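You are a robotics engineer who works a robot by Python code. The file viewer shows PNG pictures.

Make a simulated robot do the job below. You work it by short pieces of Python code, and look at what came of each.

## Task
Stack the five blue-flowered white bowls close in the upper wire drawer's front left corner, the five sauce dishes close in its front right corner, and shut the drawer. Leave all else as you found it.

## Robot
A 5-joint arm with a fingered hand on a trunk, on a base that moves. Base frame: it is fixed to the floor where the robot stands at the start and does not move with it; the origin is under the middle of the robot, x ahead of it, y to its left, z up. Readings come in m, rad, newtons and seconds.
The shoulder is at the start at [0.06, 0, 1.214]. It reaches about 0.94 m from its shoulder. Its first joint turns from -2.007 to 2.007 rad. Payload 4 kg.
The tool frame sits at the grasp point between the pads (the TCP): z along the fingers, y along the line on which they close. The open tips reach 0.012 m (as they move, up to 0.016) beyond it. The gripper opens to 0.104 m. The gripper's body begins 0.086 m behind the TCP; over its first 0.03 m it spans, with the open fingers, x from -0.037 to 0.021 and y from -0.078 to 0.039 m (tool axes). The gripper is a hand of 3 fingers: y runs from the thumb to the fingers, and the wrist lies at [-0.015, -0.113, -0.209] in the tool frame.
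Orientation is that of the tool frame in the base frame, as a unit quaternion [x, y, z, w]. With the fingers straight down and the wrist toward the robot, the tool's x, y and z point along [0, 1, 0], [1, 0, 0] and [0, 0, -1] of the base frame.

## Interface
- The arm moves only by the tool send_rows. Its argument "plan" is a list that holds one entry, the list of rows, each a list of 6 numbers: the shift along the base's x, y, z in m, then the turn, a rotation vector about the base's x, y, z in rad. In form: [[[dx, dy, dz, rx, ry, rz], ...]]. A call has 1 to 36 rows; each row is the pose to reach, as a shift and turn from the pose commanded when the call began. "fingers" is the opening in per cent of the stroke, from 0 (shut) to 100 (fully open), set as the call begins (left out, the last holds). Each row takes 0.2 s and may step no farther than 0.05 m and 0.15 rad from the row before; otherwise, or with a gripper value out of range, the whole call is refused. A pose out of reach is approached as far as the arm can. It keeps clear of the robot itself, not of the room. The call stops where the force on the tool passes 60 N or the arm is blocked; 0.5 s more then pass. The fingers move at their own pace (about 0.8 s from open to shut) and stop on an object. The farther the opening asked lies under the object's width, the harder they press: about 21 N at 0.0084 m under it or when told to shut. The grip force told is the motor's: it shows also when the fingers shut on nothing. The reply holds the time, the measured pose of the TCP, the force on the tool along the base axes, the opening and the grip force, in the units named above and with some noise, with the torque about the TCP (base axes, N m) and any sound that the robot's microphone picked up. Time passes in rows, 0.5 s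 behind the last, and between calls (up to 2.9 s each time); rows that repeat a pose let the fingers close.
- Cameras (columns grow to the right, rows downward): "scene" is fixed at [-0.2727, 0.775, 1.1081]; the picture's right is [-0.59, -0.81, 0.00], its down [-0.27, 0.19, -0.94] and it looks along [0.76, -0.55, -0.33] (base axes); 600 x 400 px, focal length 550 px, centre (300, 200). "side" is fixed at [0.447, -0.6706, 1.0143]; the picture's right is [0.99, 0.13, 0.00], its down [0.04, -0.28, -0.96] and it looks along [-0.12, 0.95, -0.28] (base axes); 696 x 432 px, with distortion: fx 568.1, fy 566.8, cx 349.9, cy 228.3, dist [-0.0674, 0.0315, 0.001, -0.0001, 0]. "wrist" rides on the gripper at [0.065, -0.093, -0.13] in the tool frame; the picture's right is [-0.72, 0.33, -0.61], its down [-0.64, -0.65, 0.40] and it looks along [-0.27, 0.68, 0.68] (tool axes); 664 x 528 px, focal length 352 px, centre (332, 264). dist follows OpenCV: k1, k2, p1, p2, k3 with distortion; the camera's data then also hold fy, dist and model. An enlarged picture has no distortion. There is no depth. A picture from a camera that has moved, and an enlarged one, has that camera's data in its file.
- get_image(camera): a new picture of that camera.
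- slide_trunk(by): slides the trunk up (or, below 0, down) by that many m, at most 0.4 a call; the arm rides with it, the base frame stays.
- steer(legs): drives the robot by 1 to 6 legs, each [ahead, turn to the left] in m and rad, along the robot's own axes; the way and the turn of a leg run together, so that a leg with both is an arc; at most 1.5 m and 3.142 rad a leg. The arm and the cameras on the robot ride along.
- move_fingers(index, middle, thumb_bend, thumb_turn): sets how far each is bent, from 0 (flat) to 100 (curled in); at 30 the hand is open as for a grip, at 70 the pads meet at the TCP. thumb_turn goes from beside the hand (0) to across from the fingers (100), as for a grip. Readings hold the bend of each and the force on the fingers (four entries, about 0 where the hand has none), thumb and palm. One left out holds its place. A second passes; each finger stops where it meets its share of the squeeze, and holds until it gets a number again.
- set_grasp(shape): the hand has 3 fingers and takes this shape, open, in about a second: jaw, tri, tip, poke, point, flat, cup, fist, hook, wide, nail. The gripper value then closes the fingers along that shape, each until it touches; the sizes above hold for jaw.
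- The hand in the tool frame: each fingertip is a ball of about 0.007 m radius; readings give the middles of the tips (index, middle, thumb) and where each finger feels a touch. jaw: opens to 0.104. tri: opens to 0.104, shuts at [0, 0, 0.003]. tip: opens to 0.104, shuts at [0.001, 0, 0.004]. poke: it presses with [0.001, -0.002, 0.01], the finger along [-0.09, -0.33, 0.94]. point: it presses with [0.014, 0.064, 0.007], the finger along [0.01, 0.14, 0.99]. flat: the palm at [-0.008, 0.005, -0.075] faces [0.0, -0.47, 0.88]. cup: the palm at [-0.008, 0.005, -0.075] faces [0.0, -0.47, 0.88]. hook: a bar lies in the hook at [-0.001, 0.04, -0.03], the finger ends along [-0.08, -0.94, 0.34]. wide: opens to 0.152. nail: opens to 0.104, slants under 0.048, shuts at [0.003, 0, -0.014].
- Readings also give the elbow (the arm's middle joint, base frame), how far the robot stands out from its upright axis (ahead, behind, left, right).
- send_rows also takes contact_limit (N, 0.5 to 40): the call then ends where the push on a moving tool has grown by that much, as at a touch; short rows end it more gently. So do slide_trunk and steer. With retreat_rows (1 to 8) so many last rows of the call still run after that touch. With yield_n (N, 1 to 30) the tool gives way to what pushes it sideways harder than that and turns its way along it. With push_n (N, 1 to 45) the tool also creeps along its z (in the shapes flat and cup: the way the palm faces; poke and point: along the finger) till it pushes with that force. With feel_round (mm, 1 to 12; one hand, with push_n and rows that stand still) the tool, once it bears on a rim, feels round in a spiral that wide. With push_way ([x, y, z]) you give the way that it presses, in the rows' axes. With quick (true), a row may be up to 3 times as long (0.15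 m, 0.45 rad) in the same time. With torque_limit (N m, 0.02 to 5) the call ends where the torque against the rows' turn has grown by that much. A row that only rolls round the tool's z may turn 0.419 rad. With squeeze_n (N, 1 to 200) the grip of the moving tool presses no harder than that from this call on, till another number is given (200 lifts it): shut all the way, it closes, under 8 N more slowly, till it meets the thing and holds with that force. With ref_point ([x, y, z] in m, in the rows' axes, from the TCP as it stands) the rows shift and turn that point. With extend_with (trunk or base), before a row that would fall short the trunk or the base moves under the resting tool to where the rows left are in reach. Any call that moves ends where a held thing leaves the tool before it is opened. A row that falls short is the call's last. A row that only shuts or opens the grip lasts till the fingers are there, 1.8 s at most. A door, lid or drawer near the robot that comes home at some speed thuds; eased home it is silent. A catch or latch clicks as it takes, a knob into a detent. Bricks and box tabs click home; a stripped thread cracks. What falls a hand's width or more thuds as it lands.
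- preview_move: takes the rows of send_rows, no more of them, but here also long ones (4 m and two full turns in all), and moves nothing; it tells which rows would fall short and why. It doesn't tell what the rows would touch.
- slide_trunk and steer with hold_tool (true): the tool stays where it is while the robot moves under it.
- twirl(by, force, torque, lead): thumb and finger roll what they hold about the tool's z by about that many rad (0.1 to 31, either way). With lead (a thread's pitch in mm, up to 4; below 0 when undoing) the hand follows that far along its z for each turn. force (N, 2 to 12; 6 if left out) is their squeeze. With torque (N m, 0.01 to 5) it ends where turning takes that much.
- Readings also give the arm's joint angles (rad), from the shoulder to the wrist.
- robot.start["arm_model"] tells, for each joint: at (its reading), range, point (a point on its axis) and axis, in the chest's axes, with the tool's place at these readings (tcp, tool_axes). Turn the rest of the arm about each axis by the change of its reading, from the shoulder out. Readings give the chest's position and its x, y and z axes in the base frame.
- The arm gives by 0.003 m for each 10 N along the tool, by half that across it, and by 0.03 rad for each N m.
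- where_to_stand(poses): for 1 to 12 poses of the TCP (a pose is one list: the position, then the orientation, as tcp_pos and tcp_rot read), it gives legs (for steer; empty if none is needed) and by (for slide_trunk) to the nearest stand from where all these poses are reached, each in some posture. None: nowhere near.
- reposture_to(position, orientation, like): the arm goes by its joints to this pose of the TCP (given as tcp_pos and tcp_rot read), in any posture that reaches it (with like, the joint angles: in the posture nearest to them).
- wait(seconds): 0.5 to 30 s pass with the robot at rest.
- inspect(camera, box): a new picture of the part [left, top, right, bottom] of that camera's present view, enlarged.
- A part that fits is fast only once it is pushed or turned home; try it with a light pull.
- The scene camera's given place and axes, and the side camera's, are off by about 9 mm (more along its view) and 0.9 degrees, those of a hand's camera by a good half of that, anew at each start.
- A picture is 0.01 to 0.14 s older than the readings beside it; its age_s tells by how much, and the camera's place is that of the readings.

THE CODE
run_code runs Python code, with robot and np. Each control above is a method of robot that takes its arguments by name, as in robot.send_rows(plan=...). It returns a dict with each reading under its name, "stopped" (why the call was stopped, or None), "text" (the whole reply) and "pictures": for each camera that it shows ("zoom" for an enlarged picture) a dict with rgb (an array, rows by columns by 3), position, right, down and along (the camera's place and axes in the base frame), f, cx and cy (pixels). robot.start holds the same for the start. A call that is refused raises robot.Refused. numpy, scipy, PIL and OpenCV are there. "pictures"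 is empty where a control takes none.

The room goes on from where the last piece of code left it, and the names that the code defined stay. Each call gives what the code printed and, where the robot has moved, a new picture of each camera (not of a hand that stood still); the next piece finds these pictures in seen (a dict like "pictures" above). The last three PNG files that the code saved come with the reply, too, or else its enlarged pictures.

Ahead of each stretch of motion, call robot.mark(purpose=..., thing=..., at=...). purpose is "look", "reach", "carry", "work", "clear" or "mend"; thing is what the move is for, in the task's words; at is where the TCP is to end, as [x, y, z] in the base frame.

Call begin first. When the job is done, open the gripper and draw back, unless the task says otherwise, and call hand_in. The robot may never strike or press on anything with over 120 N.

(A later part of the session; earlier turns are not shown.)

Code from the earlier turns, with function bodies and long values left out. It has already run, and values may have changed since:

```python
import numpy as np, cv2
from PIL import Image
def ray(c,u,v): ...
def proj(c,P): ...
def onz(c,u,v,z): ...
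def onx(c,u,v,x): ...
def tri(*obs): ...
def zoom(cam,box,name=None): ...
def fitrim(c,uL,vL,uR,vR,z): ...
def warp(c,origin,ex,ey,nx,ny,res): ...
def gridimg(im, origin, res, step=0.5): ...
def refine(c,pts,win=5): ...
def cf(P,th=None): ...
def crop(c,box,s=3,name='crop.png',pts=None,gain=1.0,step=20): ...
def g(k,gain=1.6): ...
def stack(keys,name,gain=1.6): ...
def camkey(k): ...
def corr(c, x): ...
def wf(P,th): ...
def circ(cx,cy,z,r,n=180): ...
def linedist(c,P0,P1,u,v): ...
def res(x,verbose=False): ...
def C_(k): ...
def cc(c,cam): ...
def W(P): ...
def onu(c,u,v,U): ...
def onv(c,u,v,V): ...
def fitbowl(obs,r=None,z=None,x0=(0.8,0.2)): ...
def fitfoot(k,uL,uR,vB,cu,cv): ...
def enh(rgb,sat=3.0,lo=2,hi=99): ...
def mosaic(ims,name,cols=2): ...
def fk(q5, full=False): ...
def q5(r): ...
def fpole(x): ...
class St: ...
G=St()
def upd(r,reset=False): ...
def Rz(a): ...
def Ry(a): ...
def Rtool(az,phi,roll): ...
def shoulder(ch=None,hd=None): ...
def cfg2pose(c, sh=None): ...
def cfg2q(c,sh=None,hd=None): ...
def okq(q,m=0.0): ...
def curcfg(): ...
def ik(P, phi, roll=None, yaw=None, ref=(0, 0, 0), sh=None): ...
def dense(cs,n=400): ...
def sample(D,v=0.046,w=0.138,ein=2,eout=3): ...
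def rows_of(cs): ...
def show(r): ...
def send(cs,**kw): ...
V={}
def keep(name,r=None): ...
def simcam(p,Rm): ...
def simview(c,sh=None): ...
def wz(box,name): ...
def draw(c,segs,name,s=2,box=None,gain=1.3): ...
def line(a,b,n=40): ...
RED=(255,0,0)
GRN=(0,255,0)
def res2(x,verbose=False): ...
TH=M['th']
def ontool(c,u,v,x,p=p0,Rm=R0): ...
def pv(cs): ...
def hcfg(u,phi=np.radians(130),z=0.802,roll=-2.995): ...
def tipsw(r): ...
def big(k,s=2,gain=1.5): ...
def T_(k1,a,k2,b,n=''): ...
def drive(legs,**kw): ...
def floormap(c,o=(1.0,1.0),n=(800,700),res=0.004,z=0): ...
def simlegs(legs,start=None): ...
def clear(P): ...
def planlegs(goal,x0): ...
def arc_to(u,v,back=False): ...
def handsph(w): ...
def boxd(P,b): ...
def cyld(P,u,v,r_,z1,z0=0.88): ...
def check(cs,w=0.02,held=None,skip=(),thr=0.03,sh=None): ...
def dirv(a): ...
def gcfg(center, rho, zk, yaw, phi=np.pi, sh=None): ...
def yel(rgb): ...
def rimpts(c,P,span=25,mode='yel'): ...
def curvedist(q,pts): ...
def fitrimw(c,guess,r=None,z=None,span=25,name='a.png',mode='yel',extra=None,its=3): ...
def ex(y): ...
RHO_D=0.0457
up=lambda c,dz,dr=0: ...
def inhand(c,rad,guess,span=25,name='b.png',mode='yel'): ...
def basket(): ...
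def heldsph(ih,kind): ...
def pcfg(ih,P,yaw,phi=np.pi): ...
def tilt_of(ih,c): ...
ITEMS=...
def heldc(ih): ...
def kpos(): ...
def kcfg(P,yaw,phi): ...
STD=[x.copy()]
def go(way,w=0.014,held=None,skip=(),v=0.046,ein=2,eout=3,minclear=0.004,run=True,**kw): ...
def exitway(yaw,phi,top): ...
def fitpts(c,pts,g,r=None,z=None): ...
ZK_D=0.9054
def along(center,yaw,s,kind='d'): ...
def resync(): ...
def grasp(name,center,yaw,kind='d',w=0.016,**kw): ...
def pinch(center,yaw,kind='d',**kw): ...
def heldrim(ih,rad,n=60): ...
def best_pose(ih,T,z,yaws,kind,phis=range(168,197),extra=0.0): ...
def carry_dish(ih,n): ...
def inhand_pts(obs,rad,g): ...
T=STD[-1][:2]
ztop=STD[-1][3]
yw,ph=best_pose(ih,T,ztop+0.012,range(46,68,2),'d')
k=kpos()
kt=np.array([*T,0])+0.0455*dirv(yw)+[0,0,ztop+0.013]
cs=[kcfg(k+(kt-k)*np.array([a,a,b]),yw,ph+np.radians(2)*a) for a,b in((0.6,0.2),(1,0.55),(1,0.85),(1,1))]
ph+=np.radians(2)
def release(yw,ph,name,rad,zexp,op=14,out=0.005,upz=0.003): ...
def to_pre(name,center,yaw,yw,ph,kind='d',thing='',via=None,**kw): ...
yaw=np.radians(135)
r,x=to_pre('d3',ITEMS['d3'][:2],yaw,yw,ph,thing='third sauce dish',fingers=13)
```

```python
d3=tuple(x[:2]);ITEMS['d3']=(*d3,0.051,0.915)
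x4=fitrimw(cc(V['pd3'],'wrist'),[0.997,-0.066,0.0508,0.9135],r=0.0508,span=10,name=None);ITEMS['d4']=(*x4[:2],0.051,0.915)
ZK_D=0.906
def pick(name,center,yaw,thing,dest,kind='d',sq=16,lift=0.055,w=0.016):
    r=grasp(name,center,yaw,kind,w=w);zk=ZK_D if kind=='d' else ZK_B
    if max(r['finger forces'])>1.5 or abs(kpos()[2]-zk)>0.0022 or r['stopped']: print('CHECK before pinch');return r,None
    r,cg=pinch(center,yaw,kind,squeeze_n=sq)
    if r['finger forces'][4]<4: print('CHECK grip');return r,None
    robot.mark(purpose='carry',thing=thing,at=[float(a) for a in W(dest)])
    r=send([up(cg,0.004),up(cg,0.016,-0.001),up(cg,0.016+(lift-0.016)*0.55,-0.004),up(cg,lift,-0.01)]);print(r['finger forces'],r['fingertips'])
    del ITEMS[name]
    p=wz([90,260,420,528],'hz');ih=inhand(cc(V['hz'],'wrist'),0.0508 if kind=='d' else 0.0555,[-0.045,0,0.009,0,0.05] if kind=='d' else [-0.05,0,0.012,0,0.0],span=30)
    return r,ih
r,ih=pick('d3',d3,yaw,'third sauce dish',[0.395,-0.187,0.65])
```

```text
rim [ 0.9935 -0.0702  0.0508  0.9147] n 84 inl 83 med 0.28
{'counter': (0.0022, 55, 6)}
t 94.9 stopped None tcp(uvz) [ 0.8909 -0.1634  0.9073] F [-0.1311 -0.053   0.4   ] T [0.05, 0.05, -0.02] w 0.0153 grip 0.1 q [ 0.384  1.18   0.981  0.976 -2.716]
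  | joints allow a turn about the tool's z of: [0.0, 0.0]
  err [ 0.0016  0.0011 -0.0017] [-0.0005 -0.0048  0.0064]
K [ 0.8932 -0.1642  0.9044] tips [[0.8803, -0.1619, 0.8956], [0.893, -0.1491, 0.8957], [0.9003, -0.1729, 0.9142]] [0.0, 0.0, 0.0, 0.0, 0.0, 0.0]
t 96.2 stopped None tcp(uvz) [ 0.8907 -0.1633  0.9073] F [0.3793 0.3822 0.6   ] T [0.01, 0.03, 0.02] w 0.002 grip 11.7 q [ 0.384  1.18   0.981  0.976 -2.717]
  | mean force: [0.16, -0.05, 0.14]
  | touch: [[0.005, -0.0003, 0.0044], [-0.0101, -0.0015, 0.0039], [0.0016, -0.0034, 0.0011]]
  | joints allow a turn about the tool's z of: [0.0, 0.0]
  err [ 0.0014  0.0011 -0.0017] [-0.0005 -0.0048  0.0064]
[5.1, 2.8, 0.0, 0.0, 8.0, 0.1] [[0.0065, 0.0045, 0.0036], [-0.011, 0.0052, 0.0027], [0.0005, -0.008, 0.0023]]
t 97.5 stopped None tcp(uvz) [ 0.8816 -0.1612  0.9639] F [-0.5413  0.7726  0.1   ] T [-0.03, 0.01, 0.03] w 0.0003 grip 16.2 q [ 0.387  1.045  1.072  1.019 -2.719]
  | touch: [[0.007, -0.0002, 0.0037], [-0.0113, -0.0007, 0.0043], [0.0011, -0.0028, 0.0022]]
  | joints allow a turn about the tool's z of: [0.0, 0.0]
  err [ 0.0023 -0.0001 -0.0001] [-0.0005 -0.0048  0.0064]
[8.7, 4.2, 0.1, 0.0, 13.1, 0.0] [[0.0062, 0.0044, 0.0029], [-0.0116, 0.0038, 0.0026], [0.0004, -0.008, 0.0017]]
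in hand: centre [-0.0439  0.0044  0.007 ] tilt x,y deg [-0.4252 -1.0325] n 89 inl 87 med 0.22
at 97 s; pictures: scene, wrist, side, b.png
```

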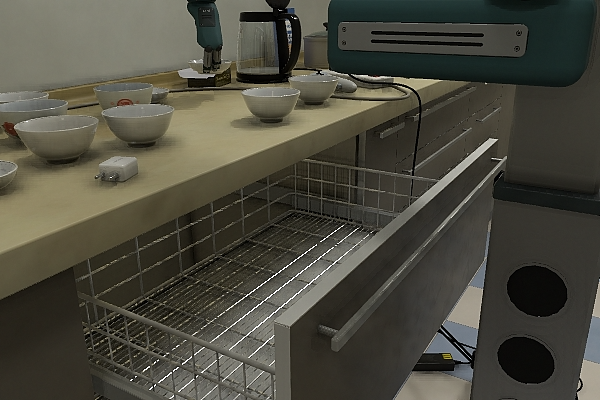

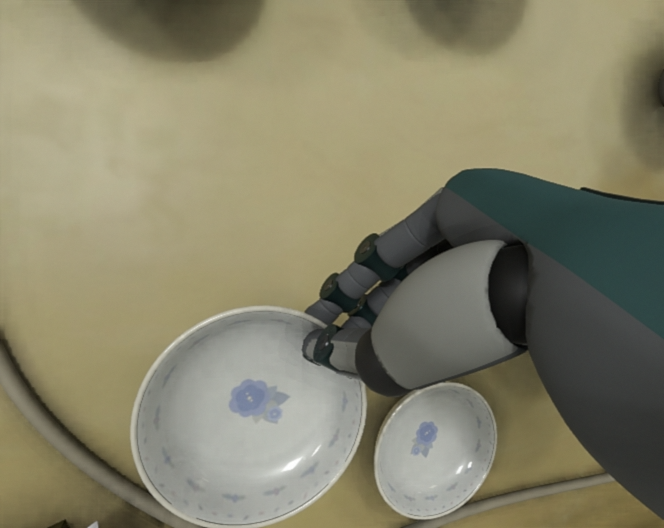

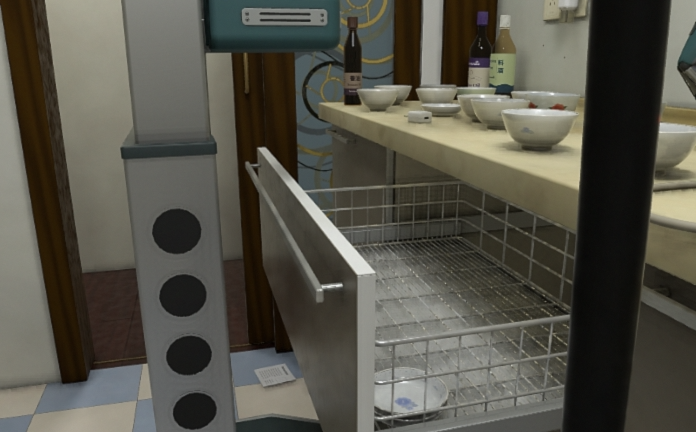

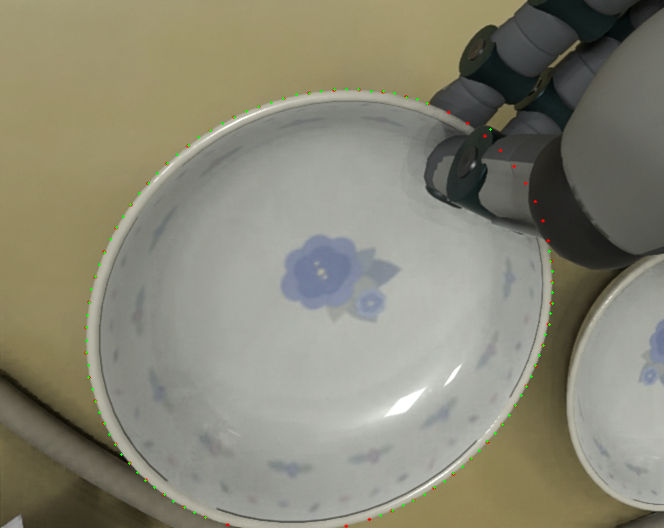

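```python
r,yw,ph=carry_dish(ih,3)
def recheck(ih,rad=0.0508,span=12,side=True):
    p=wz([90,260,420,528],'qz');ih=inhand(cc(V['qz'],'wrist'),rad,ih,span=span,mode='lum');print(heldc(ih),tilt_of(ih,curcfg()),G.r['finger forces'],G.r['fingertips'])
    if side: p=zoom('side',[350,310,500,432],'sdq');draw(C_('sdq'),[(heldrim(ih,rad),RED)],'a.png',1)
    return ih
if r: ih=recheck(ih)
```

```text
best yaw, phi, tilt (56, 180, np.float64(1.116600401975499))
rows 20 ok True {'front': (0.0097, 99, 33), 'right': (0.0078, 99, 39), 'panel': (0.0249, 99, 33)}
t 101.8 stopped None tcp(uvz) [ 0.3982 -0.1908  0.6647] F [-0.5133  0.3263 -1.4   ] T [0.07, -0.04, 0.0] w 0.0002 grip 15.6 q [ 1.061  1.339  1.988 -0.183 -2.002]
  | touch: [[0.0069, -0.0002, 0.0037], [-0.0108, -0.001, 0.0049], [0.0005, -0.0033, 0.0023]]
  | joints allow a turn about the tool's z of: [0.0, 0.0]
  err [ 0.0006  0.0014 -0.0028] [ 0.0018  0.0009 -0.0065]
in hand: centre [-0.0462  0.0025  0.0068] tilt x,y deg [-0.3092 -0.4291] n 94 inl 73 med 0.52
[ 0.3696 -0.2299  0.6684] (np.float64(0.5203526276985037), array([-0.0074, -0.0052,  1.    ])) [8.8, 4.2, 0.0, 0.0, 12.6, 0.0] [[0.0062, 0.0044, 0.0029], [-0.0116, 0.0038, 0.0026], [0.0004, -0.008, 0.0017]]
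at 102 s; pictures: scene, wrist, side, b.png, a.png
```

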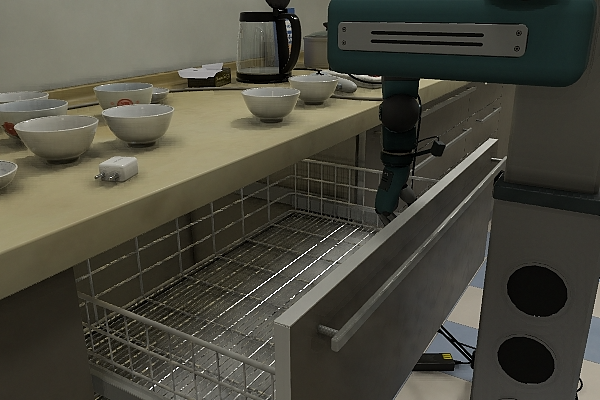

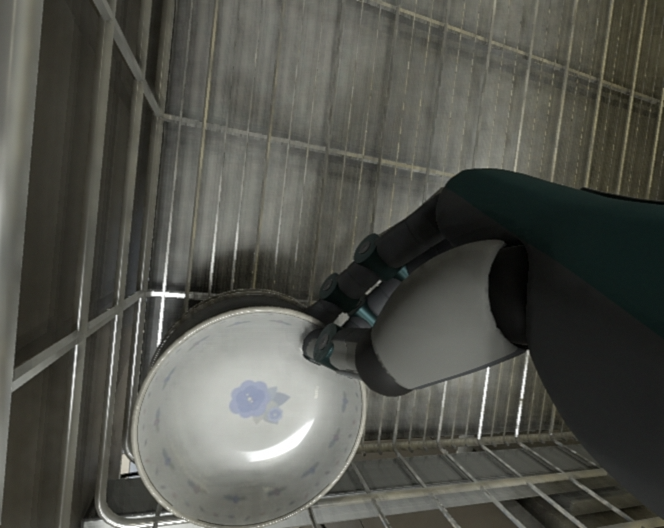

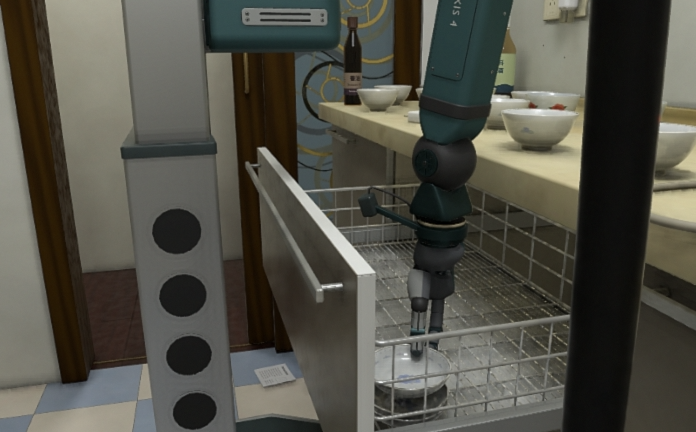

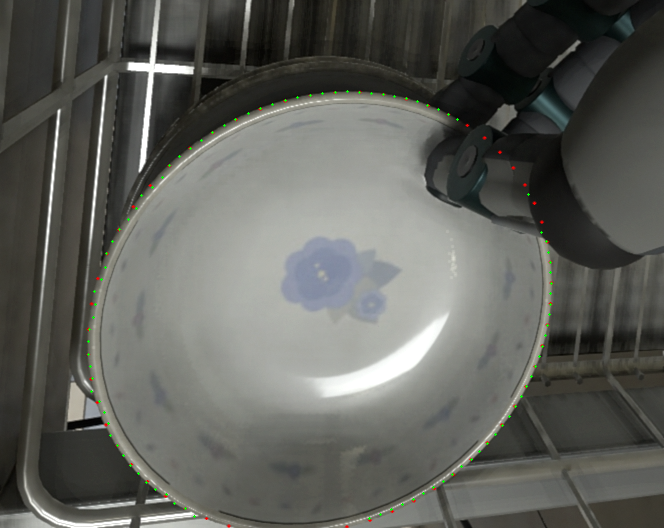

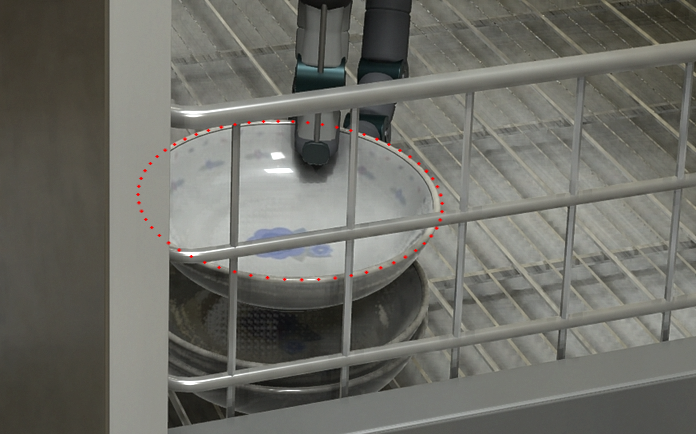

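```python
def lower(ih,T,zk,yw,ph,lim=1.6):
    resync();h=heldc(ih);k=kpos();dz=zk-k[2];n=max(3,int(np.ceil(-dz/0.006))+1)
    fr=np.linspace(0,1,n+1)[1:];fz=1-(1-fr)**1.3;fx=np.minimum(1,fr*2)
    cs=[pcfg(ih,[h[0]+(T[0]-h[0])*a,h[1]+(T[1]-h[1])*a,h[2]+dz*b],yw,ph) for a,b in zip(fx,fz)]
    r=send(cs,contact_limit=lim);print('K',kpos(),'held',heldc(ih),r['finger forces']);return r
T=STD[-1][:2];ztop=STD[-1][3]
r=lower(ih,T,ztop+0.0112,yw,ph)
if kpos()[2]<ztop+0.016:
    r=release(yw,ph,'third sauce dish',0.0508,0)
    x=fitrimw(cc(V['sz'],'wrist'),[*T,0.0508,ztop+0.009],r=0.0508,span=12,mode='lum',name='a.png')
    p=zoom('side',[350,320,490,432],'sdq');draw(C_('sdq'),[(W(circ(x[0],x[1],x[3],x[2],60)),RED)],'b.png',1)
```

```text
t 103.1 stopped None tcp(uvz) [ 0.3966 -0.1874  0.651 ] F [-0.1952 -0.4603 -0.5   ] T [0.03, 0.0, 0.0] w 0.0006 grip 15.6 q [ 1.063  1.381  1.96  -0.195 -2.012]
  | touch: [[0.0067, 0.0001, 0.0044], [-0.0096, -0.0006, 0.0037], [0.0014, -0.0032, 0.0021]]
  | joints allow a turn about the tool's z of: [0.0, 0.0]
  err [-0.0008  0.0013  0.0014] [0.002  0.0021 0.0035]
K [ 0.3962 -0.1898  0.648 ] held [ 0.3684 -0.2268  0.6547] [9.4, 4.7, 0.0, 0.0, 14.0, 0.0]
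t 104.0 stopped None tcp(uvz) [ 0.399  -0.1844  0.6536] F [ 0.1981 -0.3012 -0.5   ] T [0.05, 0.01, -0.01] w 0.0156 grip 0.1 q [ 1.049  1.372  1.976 -0.213 -1.998]
  | joints allow a turn about the tool's z of: [0.0, 0.0]
  err [ 0.     -0.0012 -0.0004] [-0.0025 -0.0044  0.0018]
[0.0, 0.1, 0.0, 0.0, 0.1, 0.0] [ 0.3986 -0.1868  0.6507]
rim [ 0.3685 -0.2272  0.0508  0.6439] n 107 inl 88 med 0.5
at 104 s; pictures: scene, wrist, side, a.png, b.png
```

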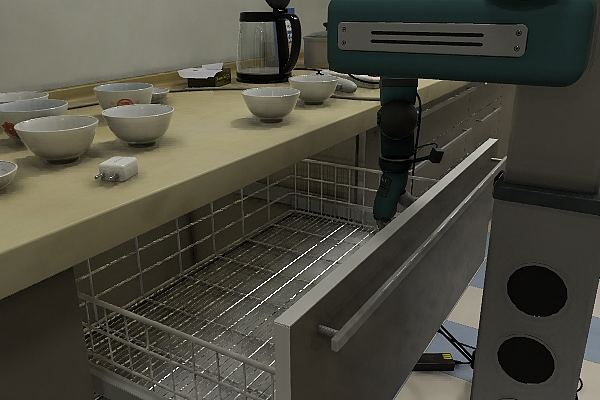

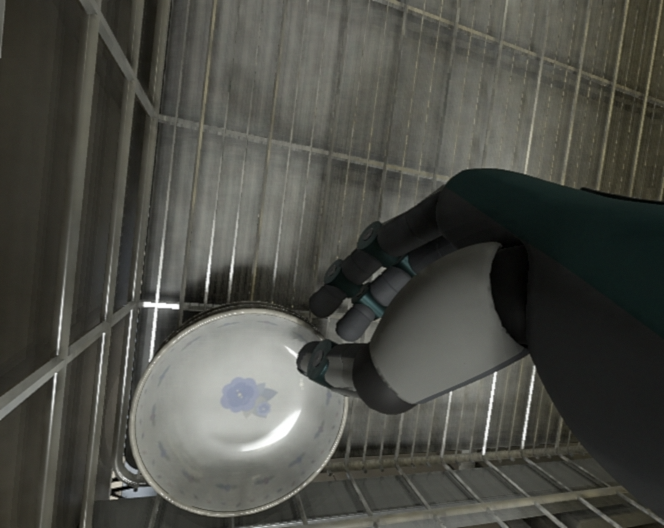

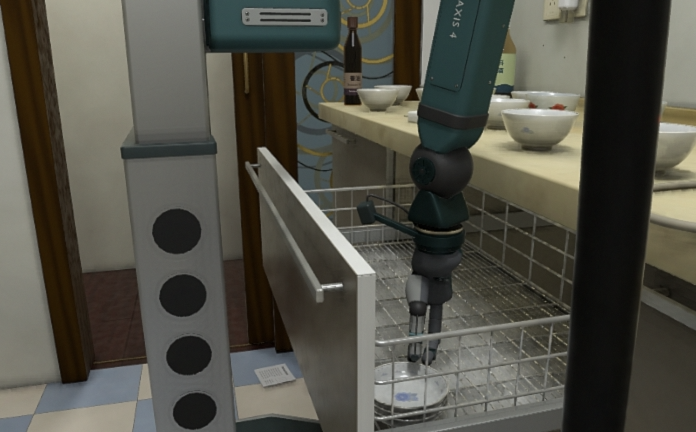

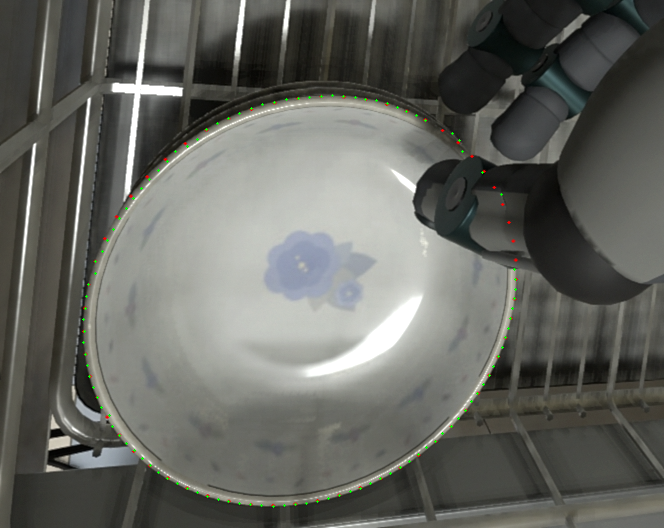

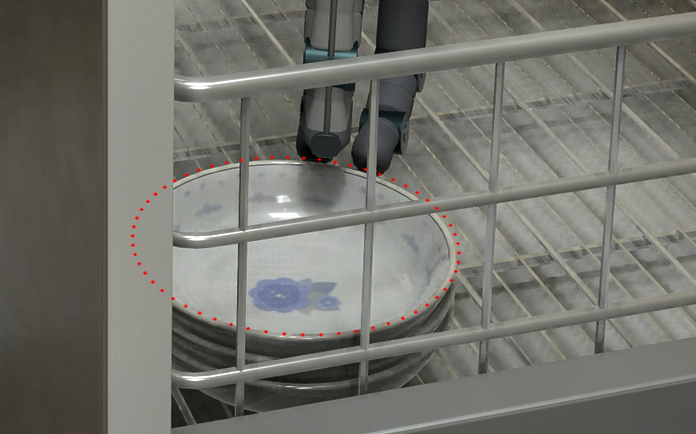

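```python
STD.append(np.array([0.3685,-0.2275,0.0508,0.6443]))
yaw=np.radians(158);d4=ITEMS['d4'][:2];c=along(d4,yaw,0);print(c,cfg2q(c),check([c],0.016,skip=('d4',)))
r,x=to_pre('d4',d4,yaw,yw,ph,thing='fourth sauce dish',fingers=13)
```

```text
[ 0.2154  0.6615  1.1443  3.1416 -2.9433] [ 0.2148  1.2511  0.8319  1.0585 -2.9433] {'counter': (0.0022, 0, 6), 'fu': (0.0216, 0, 17)}
rows 21 ok True {}
t 108.6 stopped None tcp(uvz) [ 0.9172 -0.0427  0.9794] F [-0.2651  0.6555 -0.1   ] T [0.04, -0.05, 0.01] w 0.0145 grip 0.1 q [ 0.206  1.002  1.107  1.04  -2.932]
  | joints allow a turn about the tool's z of: [0.0, 0.0]
  err [-0.     -0.0021  0.0004] [-0.0023  0.0073 -0.0014]
rim [ 0.9957 -0.0688  0.0508  0.9132] n 120 inl 120 med 0.23
at 109 s; pictures: scene, wrist, side, a.png
```

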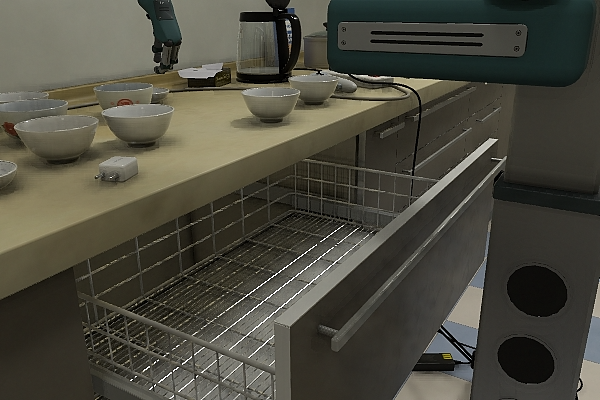

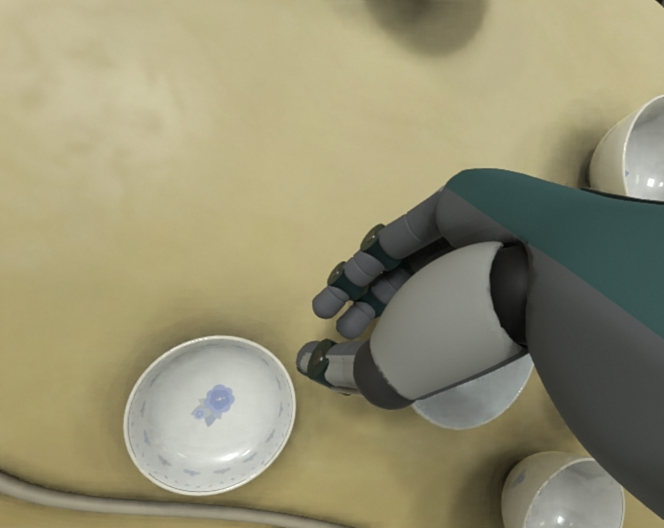

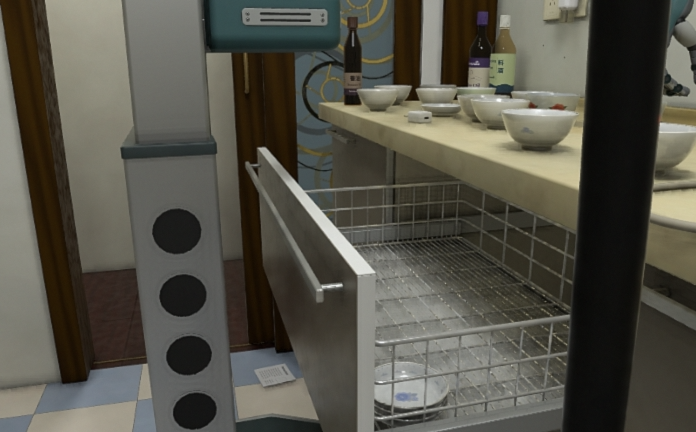

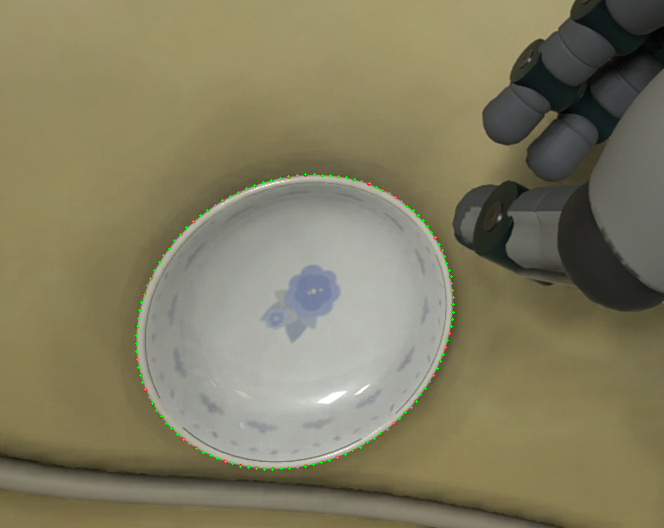

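```python
d4=tuple(x[:2]);ITEMS['d4']=(*d4,0.051,0.915)
p=wz([480,420,640,528],'Ez');Image.fromarray(enh(p['rgb'],2)).save('a.png')
print(cf(onz(cc(V['pd4'],'wrist'),575,505,0.9415)))
r,ih=pick('d4',d4,yaw,'fourth sauce dish',[0.395,-0.187,0.658])
```

```text
[1.0016 0.2169 0.9415]
{'fu': (0.0198, 55, 17), 'counter': (0.0022, 55, 6)}
t 110.3 stopped None tcp(uvz) [ 0.9511 -0.0496  0.9119] F [-0.7866 -0.3181 -0.4   ] T [0.02, 0.0, -0.03] w 0.0145 grip 0.2 q [ 0.209  1.248  0.833  1.054 -2.936]
  | joints allow a turn about the tool's z of: [0.0, 0.0]
  err [-0.0007  0.002   0.0029] [ 0.0014 -0.0079 -0.0032]
K [ 0.9536 -0.0496  0.909 ] tips [[0.9408, -0.0522, 0.9002], [0.9477, -0.0369, 0.9006], [0.9639, -0.0549, 0.9193]] [0.0, 0.0, 0.0, 0.0, 0.0, 0.0]
CHECK before pinch
at 110 s; pictures: scene, wrist, side, a.png
```

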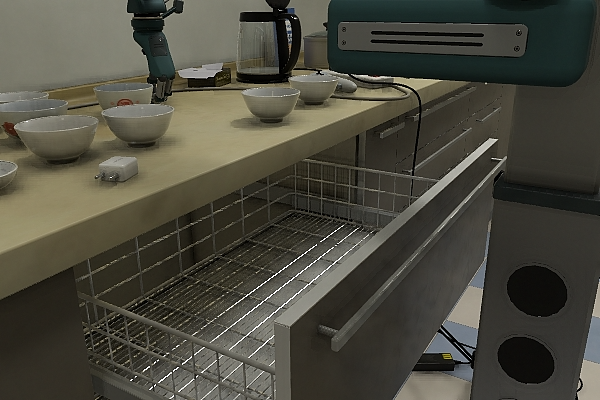

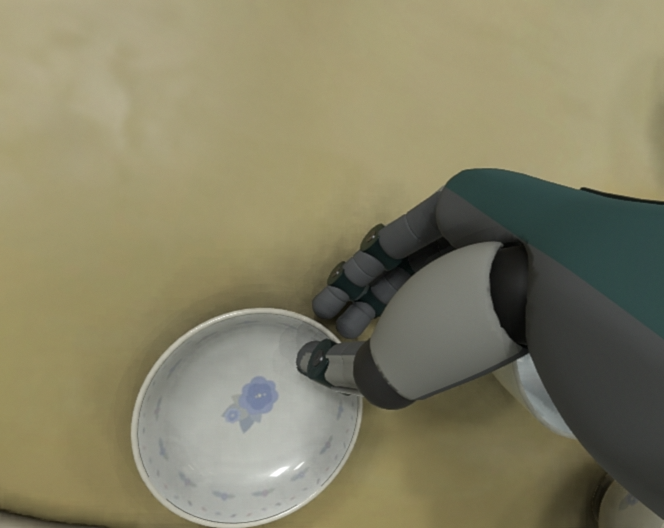

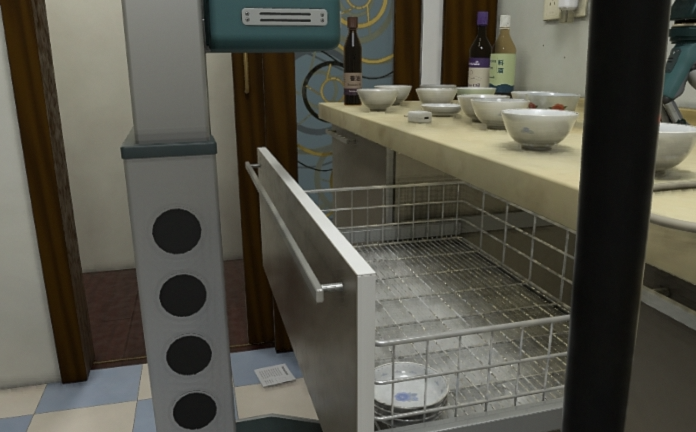

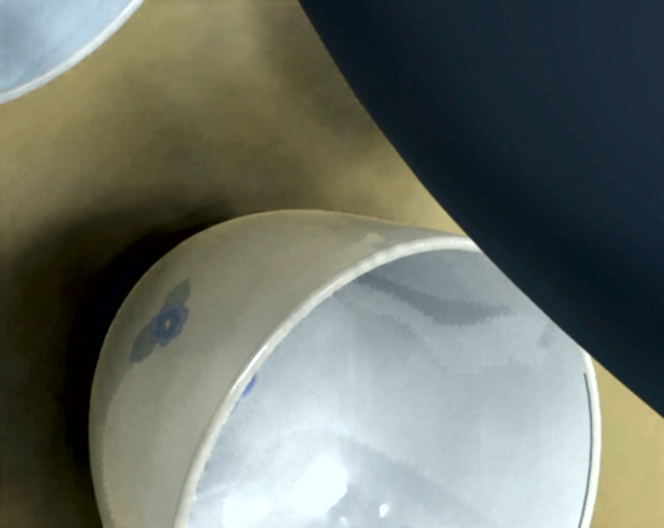

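```python
print('E from v2c',cf(onz(cc(V['v2c'],'wrist'),238,297,0.9415)))
resync();cg=along(d4,yaw,-0.0008);r=send([cg]);print(kpos())
def finish_pick(name,center,yaw,thing,dest,kind='d',sq=16,lift=0.055,cg=None):
    cg=along(center,yaw,0,kind) if cg is None else cg
    r=send([cg]*3,fingers=0,squeeze_n=sq);print(r['finger forces'],r['fingertips'])
    if r['finger forces'][4]<4: print('CHECK grip');return r,None
    robot.mark(purpose='carry',thing=thing,at=[float(a) for a in W(dest)])
    r=send([up(cg,0.004),up(cg,0.016,-0.001),up(cg,0.016+(lift-0.016)*0.55,-0.004),up(cg,lift,-0.01)]);print(r['finger forces'],r['fingertips'])
    del ITEMS[name]
    p=wz([90,260,420,528],'hz');ih=inhand(cc(V['hz'],'wrist'),0.0508 if kind=='d' else 0.0555,[-0.045,0,0.009,0,0.05] if kind=='d' else [-0.05,0,0.012,0,0.0],span=30)
    return r,ih
if abs(kpos()[2]-0.9053)<0.0022: r,ih=finish_pick('d4',d4,yaw,'fourth sauce dish',[0.395,-0.187,0.658],cg=cg,lift=0.07)
```

```text
E from v2c [0.9261 0.43   0.9415]
t 110.9 stopped None tcp(uvz) [ 0.9518 -0.053   0.9064] F [-0.3904 -0.9206 -0.7   ] T [0.01, 0.02, 0.0] w 0.0145 grip 0.1 q [ 0.213  1.274  0.791  1.082 -2.941]
  | joints allow a turn about the tool's z of: [0.0, 0.0]
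  err [ 0.001  -0.0008 -0.0018] [-0.0028  0.0059 -0.0046]
[ 0.9543 -0.0529  0.9034]
t 112.4 stopped None tcp(uvz) [ 0.9523 -0.0527  0.9055] F [-0.8117 -0.6334 -0.4   ] T [0.01, 0.03, 0.0] w 0.0002 grip 15.4 q [ 0.213  1.281  0.782  1.086 -2.939]
  | mean force: [0.0, -0.01, -0.22]
  | touch: [[0.0045, 0.0009, 0.0041], [-0.01, -0.0007, 0.0045], [-0.0001, -0.0013, 0.0024]]
  | joints allow a turn about the tool's z of: [0.0, 0.0]
  err [ 0.0011 -0.0003 -0.0027] [-0.001   0.0086 -0.001 ]
[8.5, 4.8, 0.0, 0.1, 13.0, 0.1] [[0.006, 0.0047, 0.0036], [-0.0106, 0.0057, 0.0039], [0.0003, -0.0071, 0.002]]
t 113.8 stopped None tcp(uvz) [ 0.9412 -0.0491  0.977 ] F [ 0.2092  0.2372 -0.3   ] T [0.02, 0.06, -0.04] w 0.0001 grip 15.8 q [ 0.211  1.098  0.932  1.119 -2.937]
  | touch: [[0.0051, 0.0014, 0.0039], [-0.01, -0.0002, 0.0054], [0.0002, -0.0021, 0.0022]]
  | joints allow a turn about the tool's z of: [0.0, 0.0]
  err [-0.0006  0.0008 -0.0012] [-0.001   0.0086 -0.001 ]
[8.7, 4.8, 0.0, 0.1, 13.0, 0.0] [[0.005, 0.0048, 0.0033], [-0.0105, 0.0045, 0.0042], [0.0003, -0.0071, 0.002]]
in hand: centre [-0.0415  0.0025  0.0084] tilt x,y deg [-1.7948  1.9278] n 81 inl 80 med 0.23
at 114 s; pictures: scene, wrist, side, b.png
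```

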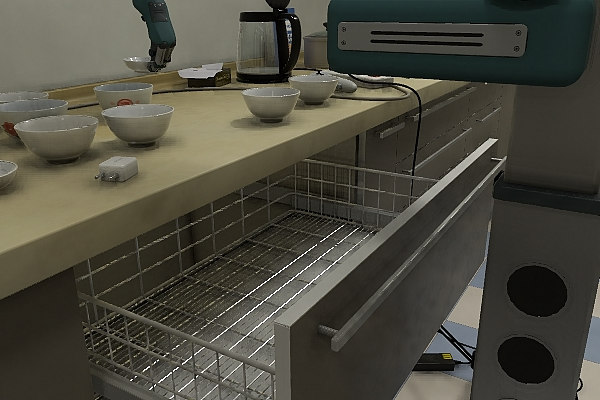

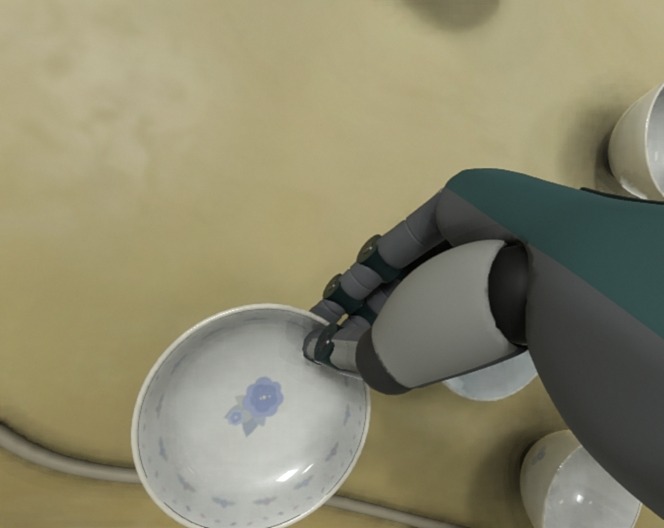

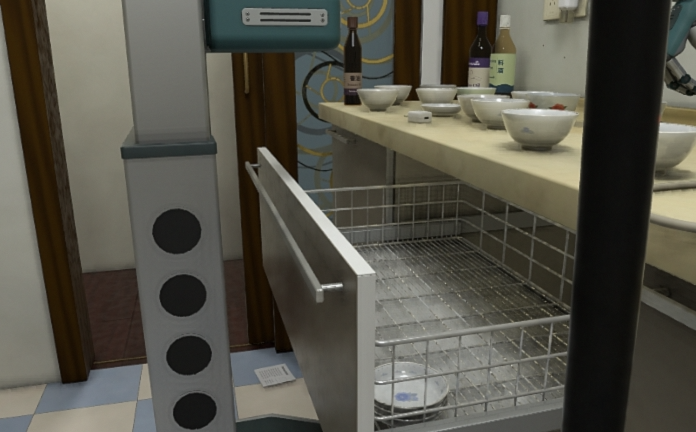

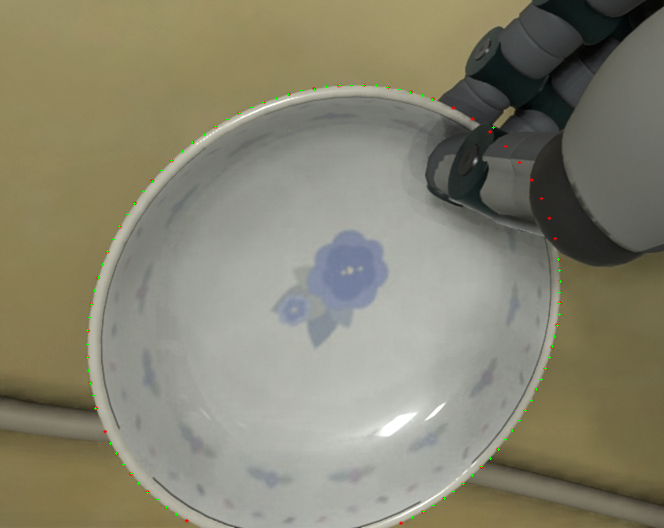

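```python
ITEMS['E']=(0.93,0.435,0.056,0.943);ITEMS['J']=(1.0,0.217,0.056,0.943)
keep('hd4');xJ=fitrimw(cc(V['pd4'],'wrist'),[1.0,0.217,0.0555,0.9415],r=0.0555,z=0.9415,span=8,name=None)
def place_dish(ih,thing):
    r,yw,ph=carry_dish(ih,0)
    if not r: return None,yw,ph
    ih2=recheck(ih,span=8,side=False)
    if np.abs(ih2[:3]-ih[:3]).max()>0.006 or np.abs(ih2[3:]-ih[3:]).max()>0.1: print('CHECK in-hand pose');return None,yw,ph
    ih=0.5*(ih+ih2);T=STD[-1][:2];ztop=STD[-1][3]
    r=lower(ih,T,ztop+0.0085,yw,ph)
    if kpos()[2]>ztop+0.016: print('CHECK height');return None,yw,ph
    r=release(yw,ph,thing,0.0508,0)
    x=fitrimw(cc(V['sz'],'wrist'),[*T,0.0508,ztop+0.009],r=0.0508,span=10,mode='lum',name='a.png')
    p=zoom('side',[350,320,490,432],'sdq');draw(C_('sdq'),[(W(circ(x[0],x[1],x[3],x[2],60)),RED)],'b.png',1)
    return x,yw,ph
x,yw,ph=place_dish(ih,'fourth sauce dish')
```

```text
rim [1.0177 0.2251 0.0555 0.9415] n 41 inl 37 med 0.65
best yaw, phi, tilt (68, 183, np.float64(0.5354826419799611))
rows 21 ok True {'front': (0.0101, 99, 32), 'right': (0.0088, 99, 38), 'panel': (0.0248, 99, 23)}
t 118.4 stopped None tcp(uvz) [ 0.3874 -0.1881  0.6764] F [ 1.5902 -0.3484 -0.3   ] T [0.05, -0.03, 0.05] w 0.0001 grip 16.6 q [ 1.093  1.307  2.026 -0.143 -2.25 ]
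  | touch: [[0.0046, 0.0015, 0.0042], [-0.0105, -0.0007, 0.0049], [0.0004, -0.0031, 0.0017]]
  | joints allow a turn about the tool's z of: [0.0, 0.0]
  err [ 0.0015 -0.0002  0.0001] [-0.0005 -0.0036 -0.0001]
in hand: centre [-0.0449  0.0006  0.0039] tilt x,y deg [-6.0197  1.0038] n 91 inl 73 med 0.5
[ 0.3701 -0.232   0.6758] (np.float64(3.9307672629428767), array([-0.0672,  0.0134,  0.9976])) [8.6, 4.5, 0.1, 0.0, 12.7, 0.1] [[0.005, 0.0048, 0.0033], [-0.0105, 0.0045, 0.0042], [0.0003, -0.0071, 0.002]]
t 120.3 stopped stopped in row 5: the force on the tool changed by as much as was asked; the commanded pose now lies on the row's line, as far along as the tool got tcp(uvz) [ 0.3857 -0.1866  0.6546] F [0.3933 0.1591 0.2   ] T [0.03, 0.0, 0.02] w 0.0002 grip 15.9 q [ 1.096  1.367  1.983 -0.159 -2.255]
  | touch: [[0.0049, 0.001, 0.005], [-0.0095, 0.0, 0.0045], [-0.0003, -0.0035, 0.002]]
  | joints allow a turn about the tool's z of: [0.0, 0.0]
  | stopped in row 5: the force on the tool changed by as much as was asked; the commanded pose now lies on the row's line, as far along as the tool got
  err [ 0.0002 -0.0011 -0.0013] [-0.0003 -0.0031  0.0018]
K [ 0.3857 -0.1889  0.6515] held [ 0.3683 -0.2286  0.6563] [10.0, 4.7, 0.1, 0.0, 13.5, 0.0]
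t 121.2 stopped None tcp(uvz) [ 0.3885 -0.1818  0.6582] F [ 0.2762 -0.1171 -0.8   ] T [0.01, -0.01, 0.01] w 0.0143 grip 0.0 q [ 1.082  1.361  1.997 -0.168 -2.239]
  | joints allow a turn about the tool's z of: [0.0, 0.0]
  err [0.0008 0.0005 0.0006] [-0.0037 -0.0016  0.0013]
[0.1, 0.0, 0.0, 0.0, 0.0, 0.0] [ 0.3885 -0.1841  0.6551]
rim [ 0.3684 -0.228   0.0508  0.6511] n 102 inl 74 med 0.62
at 121 s; pictures: scene, wrist, side, a.png, b.png
```

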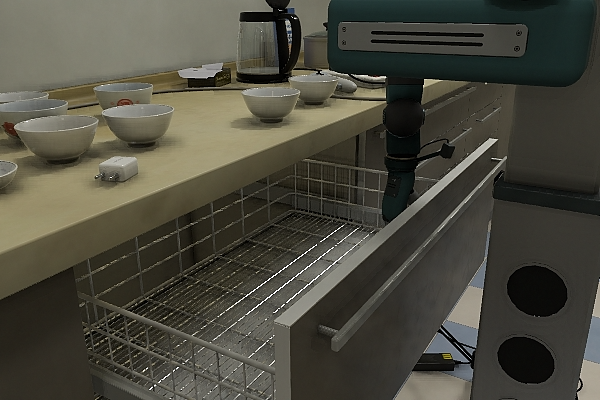

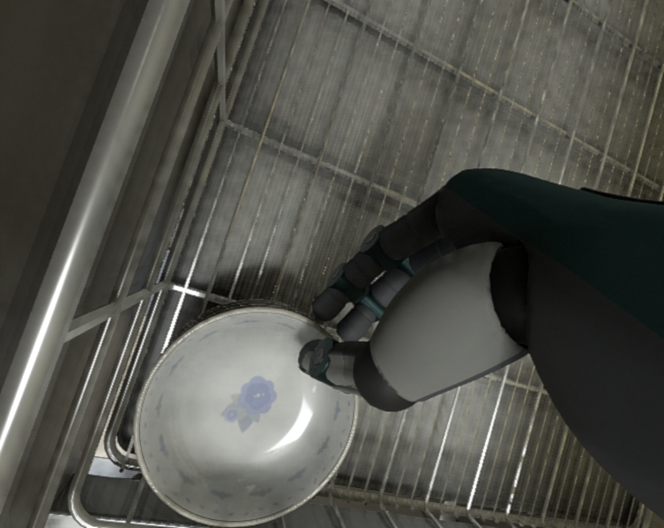

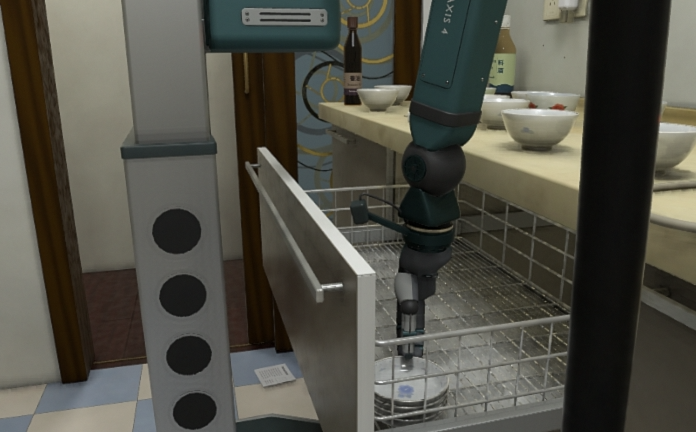

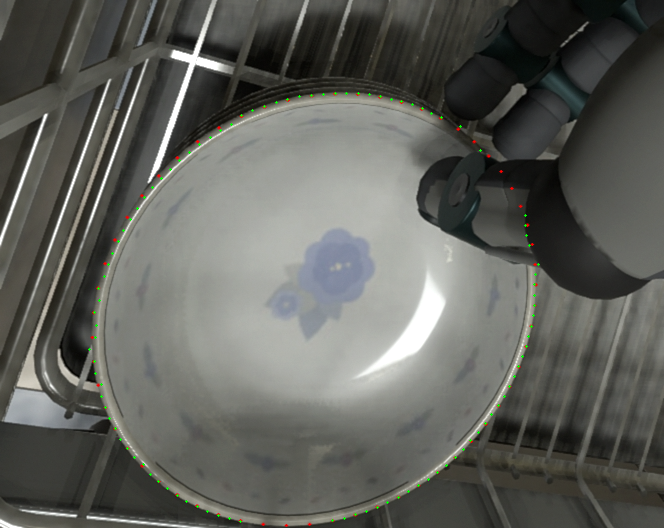

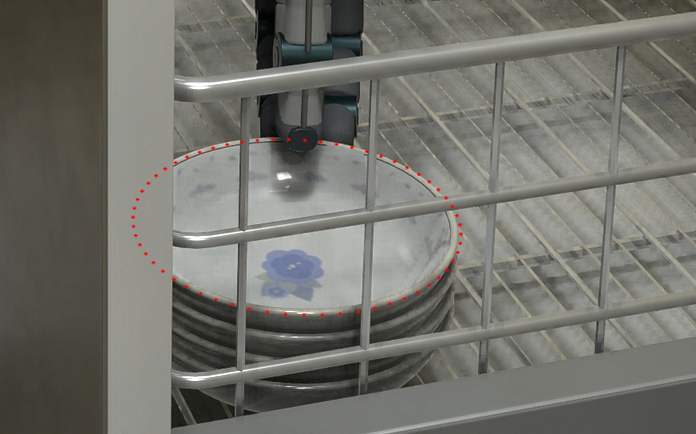

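```python
STD.append(np.array([0.3685,-0.2277,0.0508,0.6525]));ITEMS['J']=(1.017,0.225,0.056,0.943)
yaw=np.radians(172);d1=ITEMS['d1'][:2];c=along(d1,yaw,0);print(c,cfg2q(c),check([c],0.016,skip=('d1',)))
def cfgd(az,rad,zw,roll,phi=180): return np.array([TH+np.radians(az),rad,zw,np.radians(phi),np.radians(roll)])
via=[kcfg([0.425,-0.15,0.89],np.radians(74),np.pi),cfgd(-36,0.32,1.235,-130),cfgd(0,0.36,1.26,-130),cfgd(30,0.44,1.245,-128)]
r,x=to_pre('d1',d1,yaw,yw,ph,thing='fifth sauce dish',via=via,fingers=13)
```

```text
[ 1.2473  0.5494  1.1443  3.1416 -2.1558] [-0.817   0.9167  1.524   0.7008 -2.1558] {'counter': (0.0022, 0, 6)}
rows 26 ok True {'panel': (0.0192, 0, 23)}
t 126.9 stopped None tcp(uvz) [0.6333 0.4939 0.9772] F [-0.1311 -0.053  -0.9   ] T [0.02, -0.02, -0.01] w 0.0135 grip 0.0 q [-0.873  0.742  1.618  0.789 -2.1  ]
  | joints allow a turn about the tool's z of: [0.0, 0.0]
  err [-0.0029  0.0005 -0.0018] [-0.0082  0.0018 -0.0008]
rim [0.7185 0.4842 0.0508 0.9124] n 120 inl 120 med 0.24
at 127 s; pictures: scene, wrist, side, a.png
```

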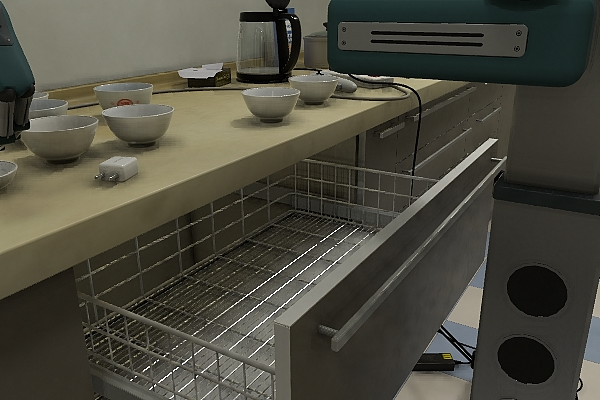

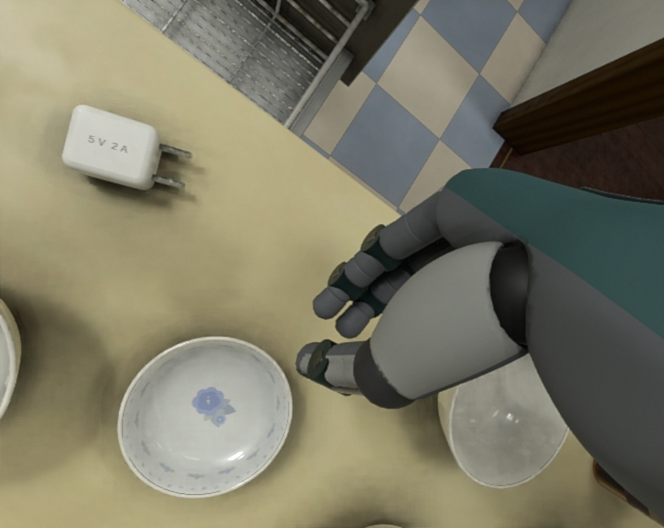

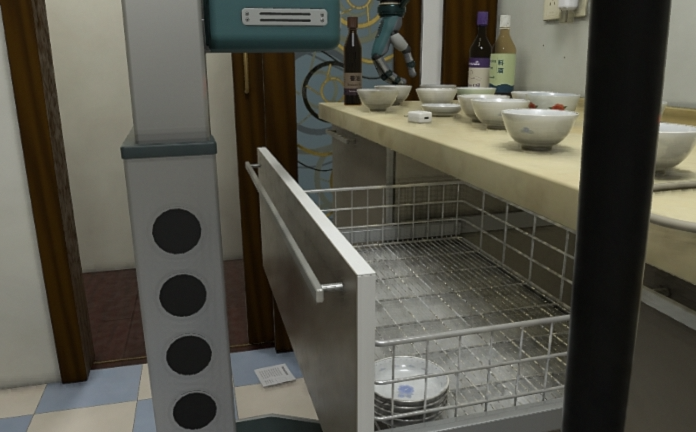

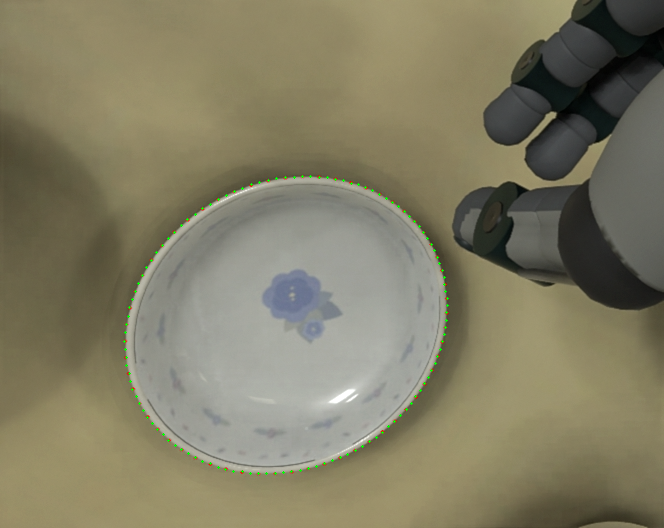

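```python
d1=tuple(x[:2]);ITEMS['d1']=(*d1,0.051,0.915)
p=wz([410,330,610,500],'Fz');c=cc(p,'wrist');c['rgb']=enh(p['rgb'],2)
draw(c,[(W(circ(0.62,0.667,0.9,0.014,30)),RED),(W(circ(0.62,0.667,0.9415,0.0555,40)),GRN)],'a.png',1,gain=1)
r=grasp('d1',d1,yaw)
if max(r['finger forces'])<1.5 and abs(kpos()[2]-0.9052)<0.0024:
    r,ih=finish_pick('d1',d1,yaw,'fifth sauce dish',[0.395,-0.187,0.665],lift=0.085)
```

```text
{'counter': (0.0022, 55, 6)}
t 128.3 stopped None tcp(uvz) [0.6725 0.4905 0.9102] F [-0.2902  0.3403 -0.1   ] T [0.03, 0.02, -0.04] w 0.0135 grip 0.1 q [-0.815  0.922  1.506  0.712 -2.157]
  | joints allow a turn about the tool's z of: [0.0, 0.0]
  err [0.0013 0.0011 0.0012] [ 0.0021 -0.0014  0.001 ]
K [0.6749 0.4911 0.9073] tips [[0.6627, 0.4858, 0.8988], [0.6654, 0.5027, 0.8997], [0.6864, 0.4883, 0.9168]] [0.0, 0.0, 0.1, 0.0, 0.0, 0.0]
t 129.6 stopped None tcp(uvz) [0.6723 0.4904 0.9101] F [-0.1311 -0.053  -0.2   ] T [-0.01, 0.06, 0.0] w 0.0002 grip 16.3 q [-0.815  0.922  1.506  0.712 -2.157]
  | mean force: [0.04, 0.02, -0.14]
  | touch: [[0.0054, 0.0017, 0.0045], [-0.0085, 0.0007, 0.0041], [-0.0002, -0.0012, 0.0019]]
  | joints allow a turn about the tool's z of: [0.0, 0.0]
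  err [0.0011 0.0009 0.0011] [ 0.0021 -0.0014  0.001 ]
[9.2, 5.2, 0.1, 0.0, 14.0, 0.0] [[0.0063, 0.0061, 0.0039], [-0.0116, 0.0053, 0.0034], [-0.0002, -0.0052, 0.002]]
t 130.9 stopped None tcp(uvz) [0.6682 0.4821 0.9927] F [ 0.4854  0.12   -0.7   ] T [-0.04, 0.04, 0.02] w 0.0002 grip 15.5 q [-0.812  0.74   1.566  0.833 -2.162]
  | touch: [[0.0049, 0.0024, 0.0048], [-0.0096, -0.0009, 0.005], [-0.0006, -0.0022, 0.0024]]
  | joints allow a turn about the tool's z of: [0.0, 0.0]
  err [ 0.0038  0.0012 -0.0013] [ 0.0039 -0.0012  0.0045]
[9.4, 5.2, 0.1, 0.0, 14.1, 0.0] [[0.0049, 0.0067, 0.0037], [-0.0116, 0.0053, 0.0034], [-0.0003, -0.007, 0.003]]
in hand: centre [-0.0458  0.002   0.0073] tilt x,y deg [-1.4269  1.178 ] n 89 inl 89 med 0.24
at 131 s; pictures: scene, wrist, side, a.png, b.png
```

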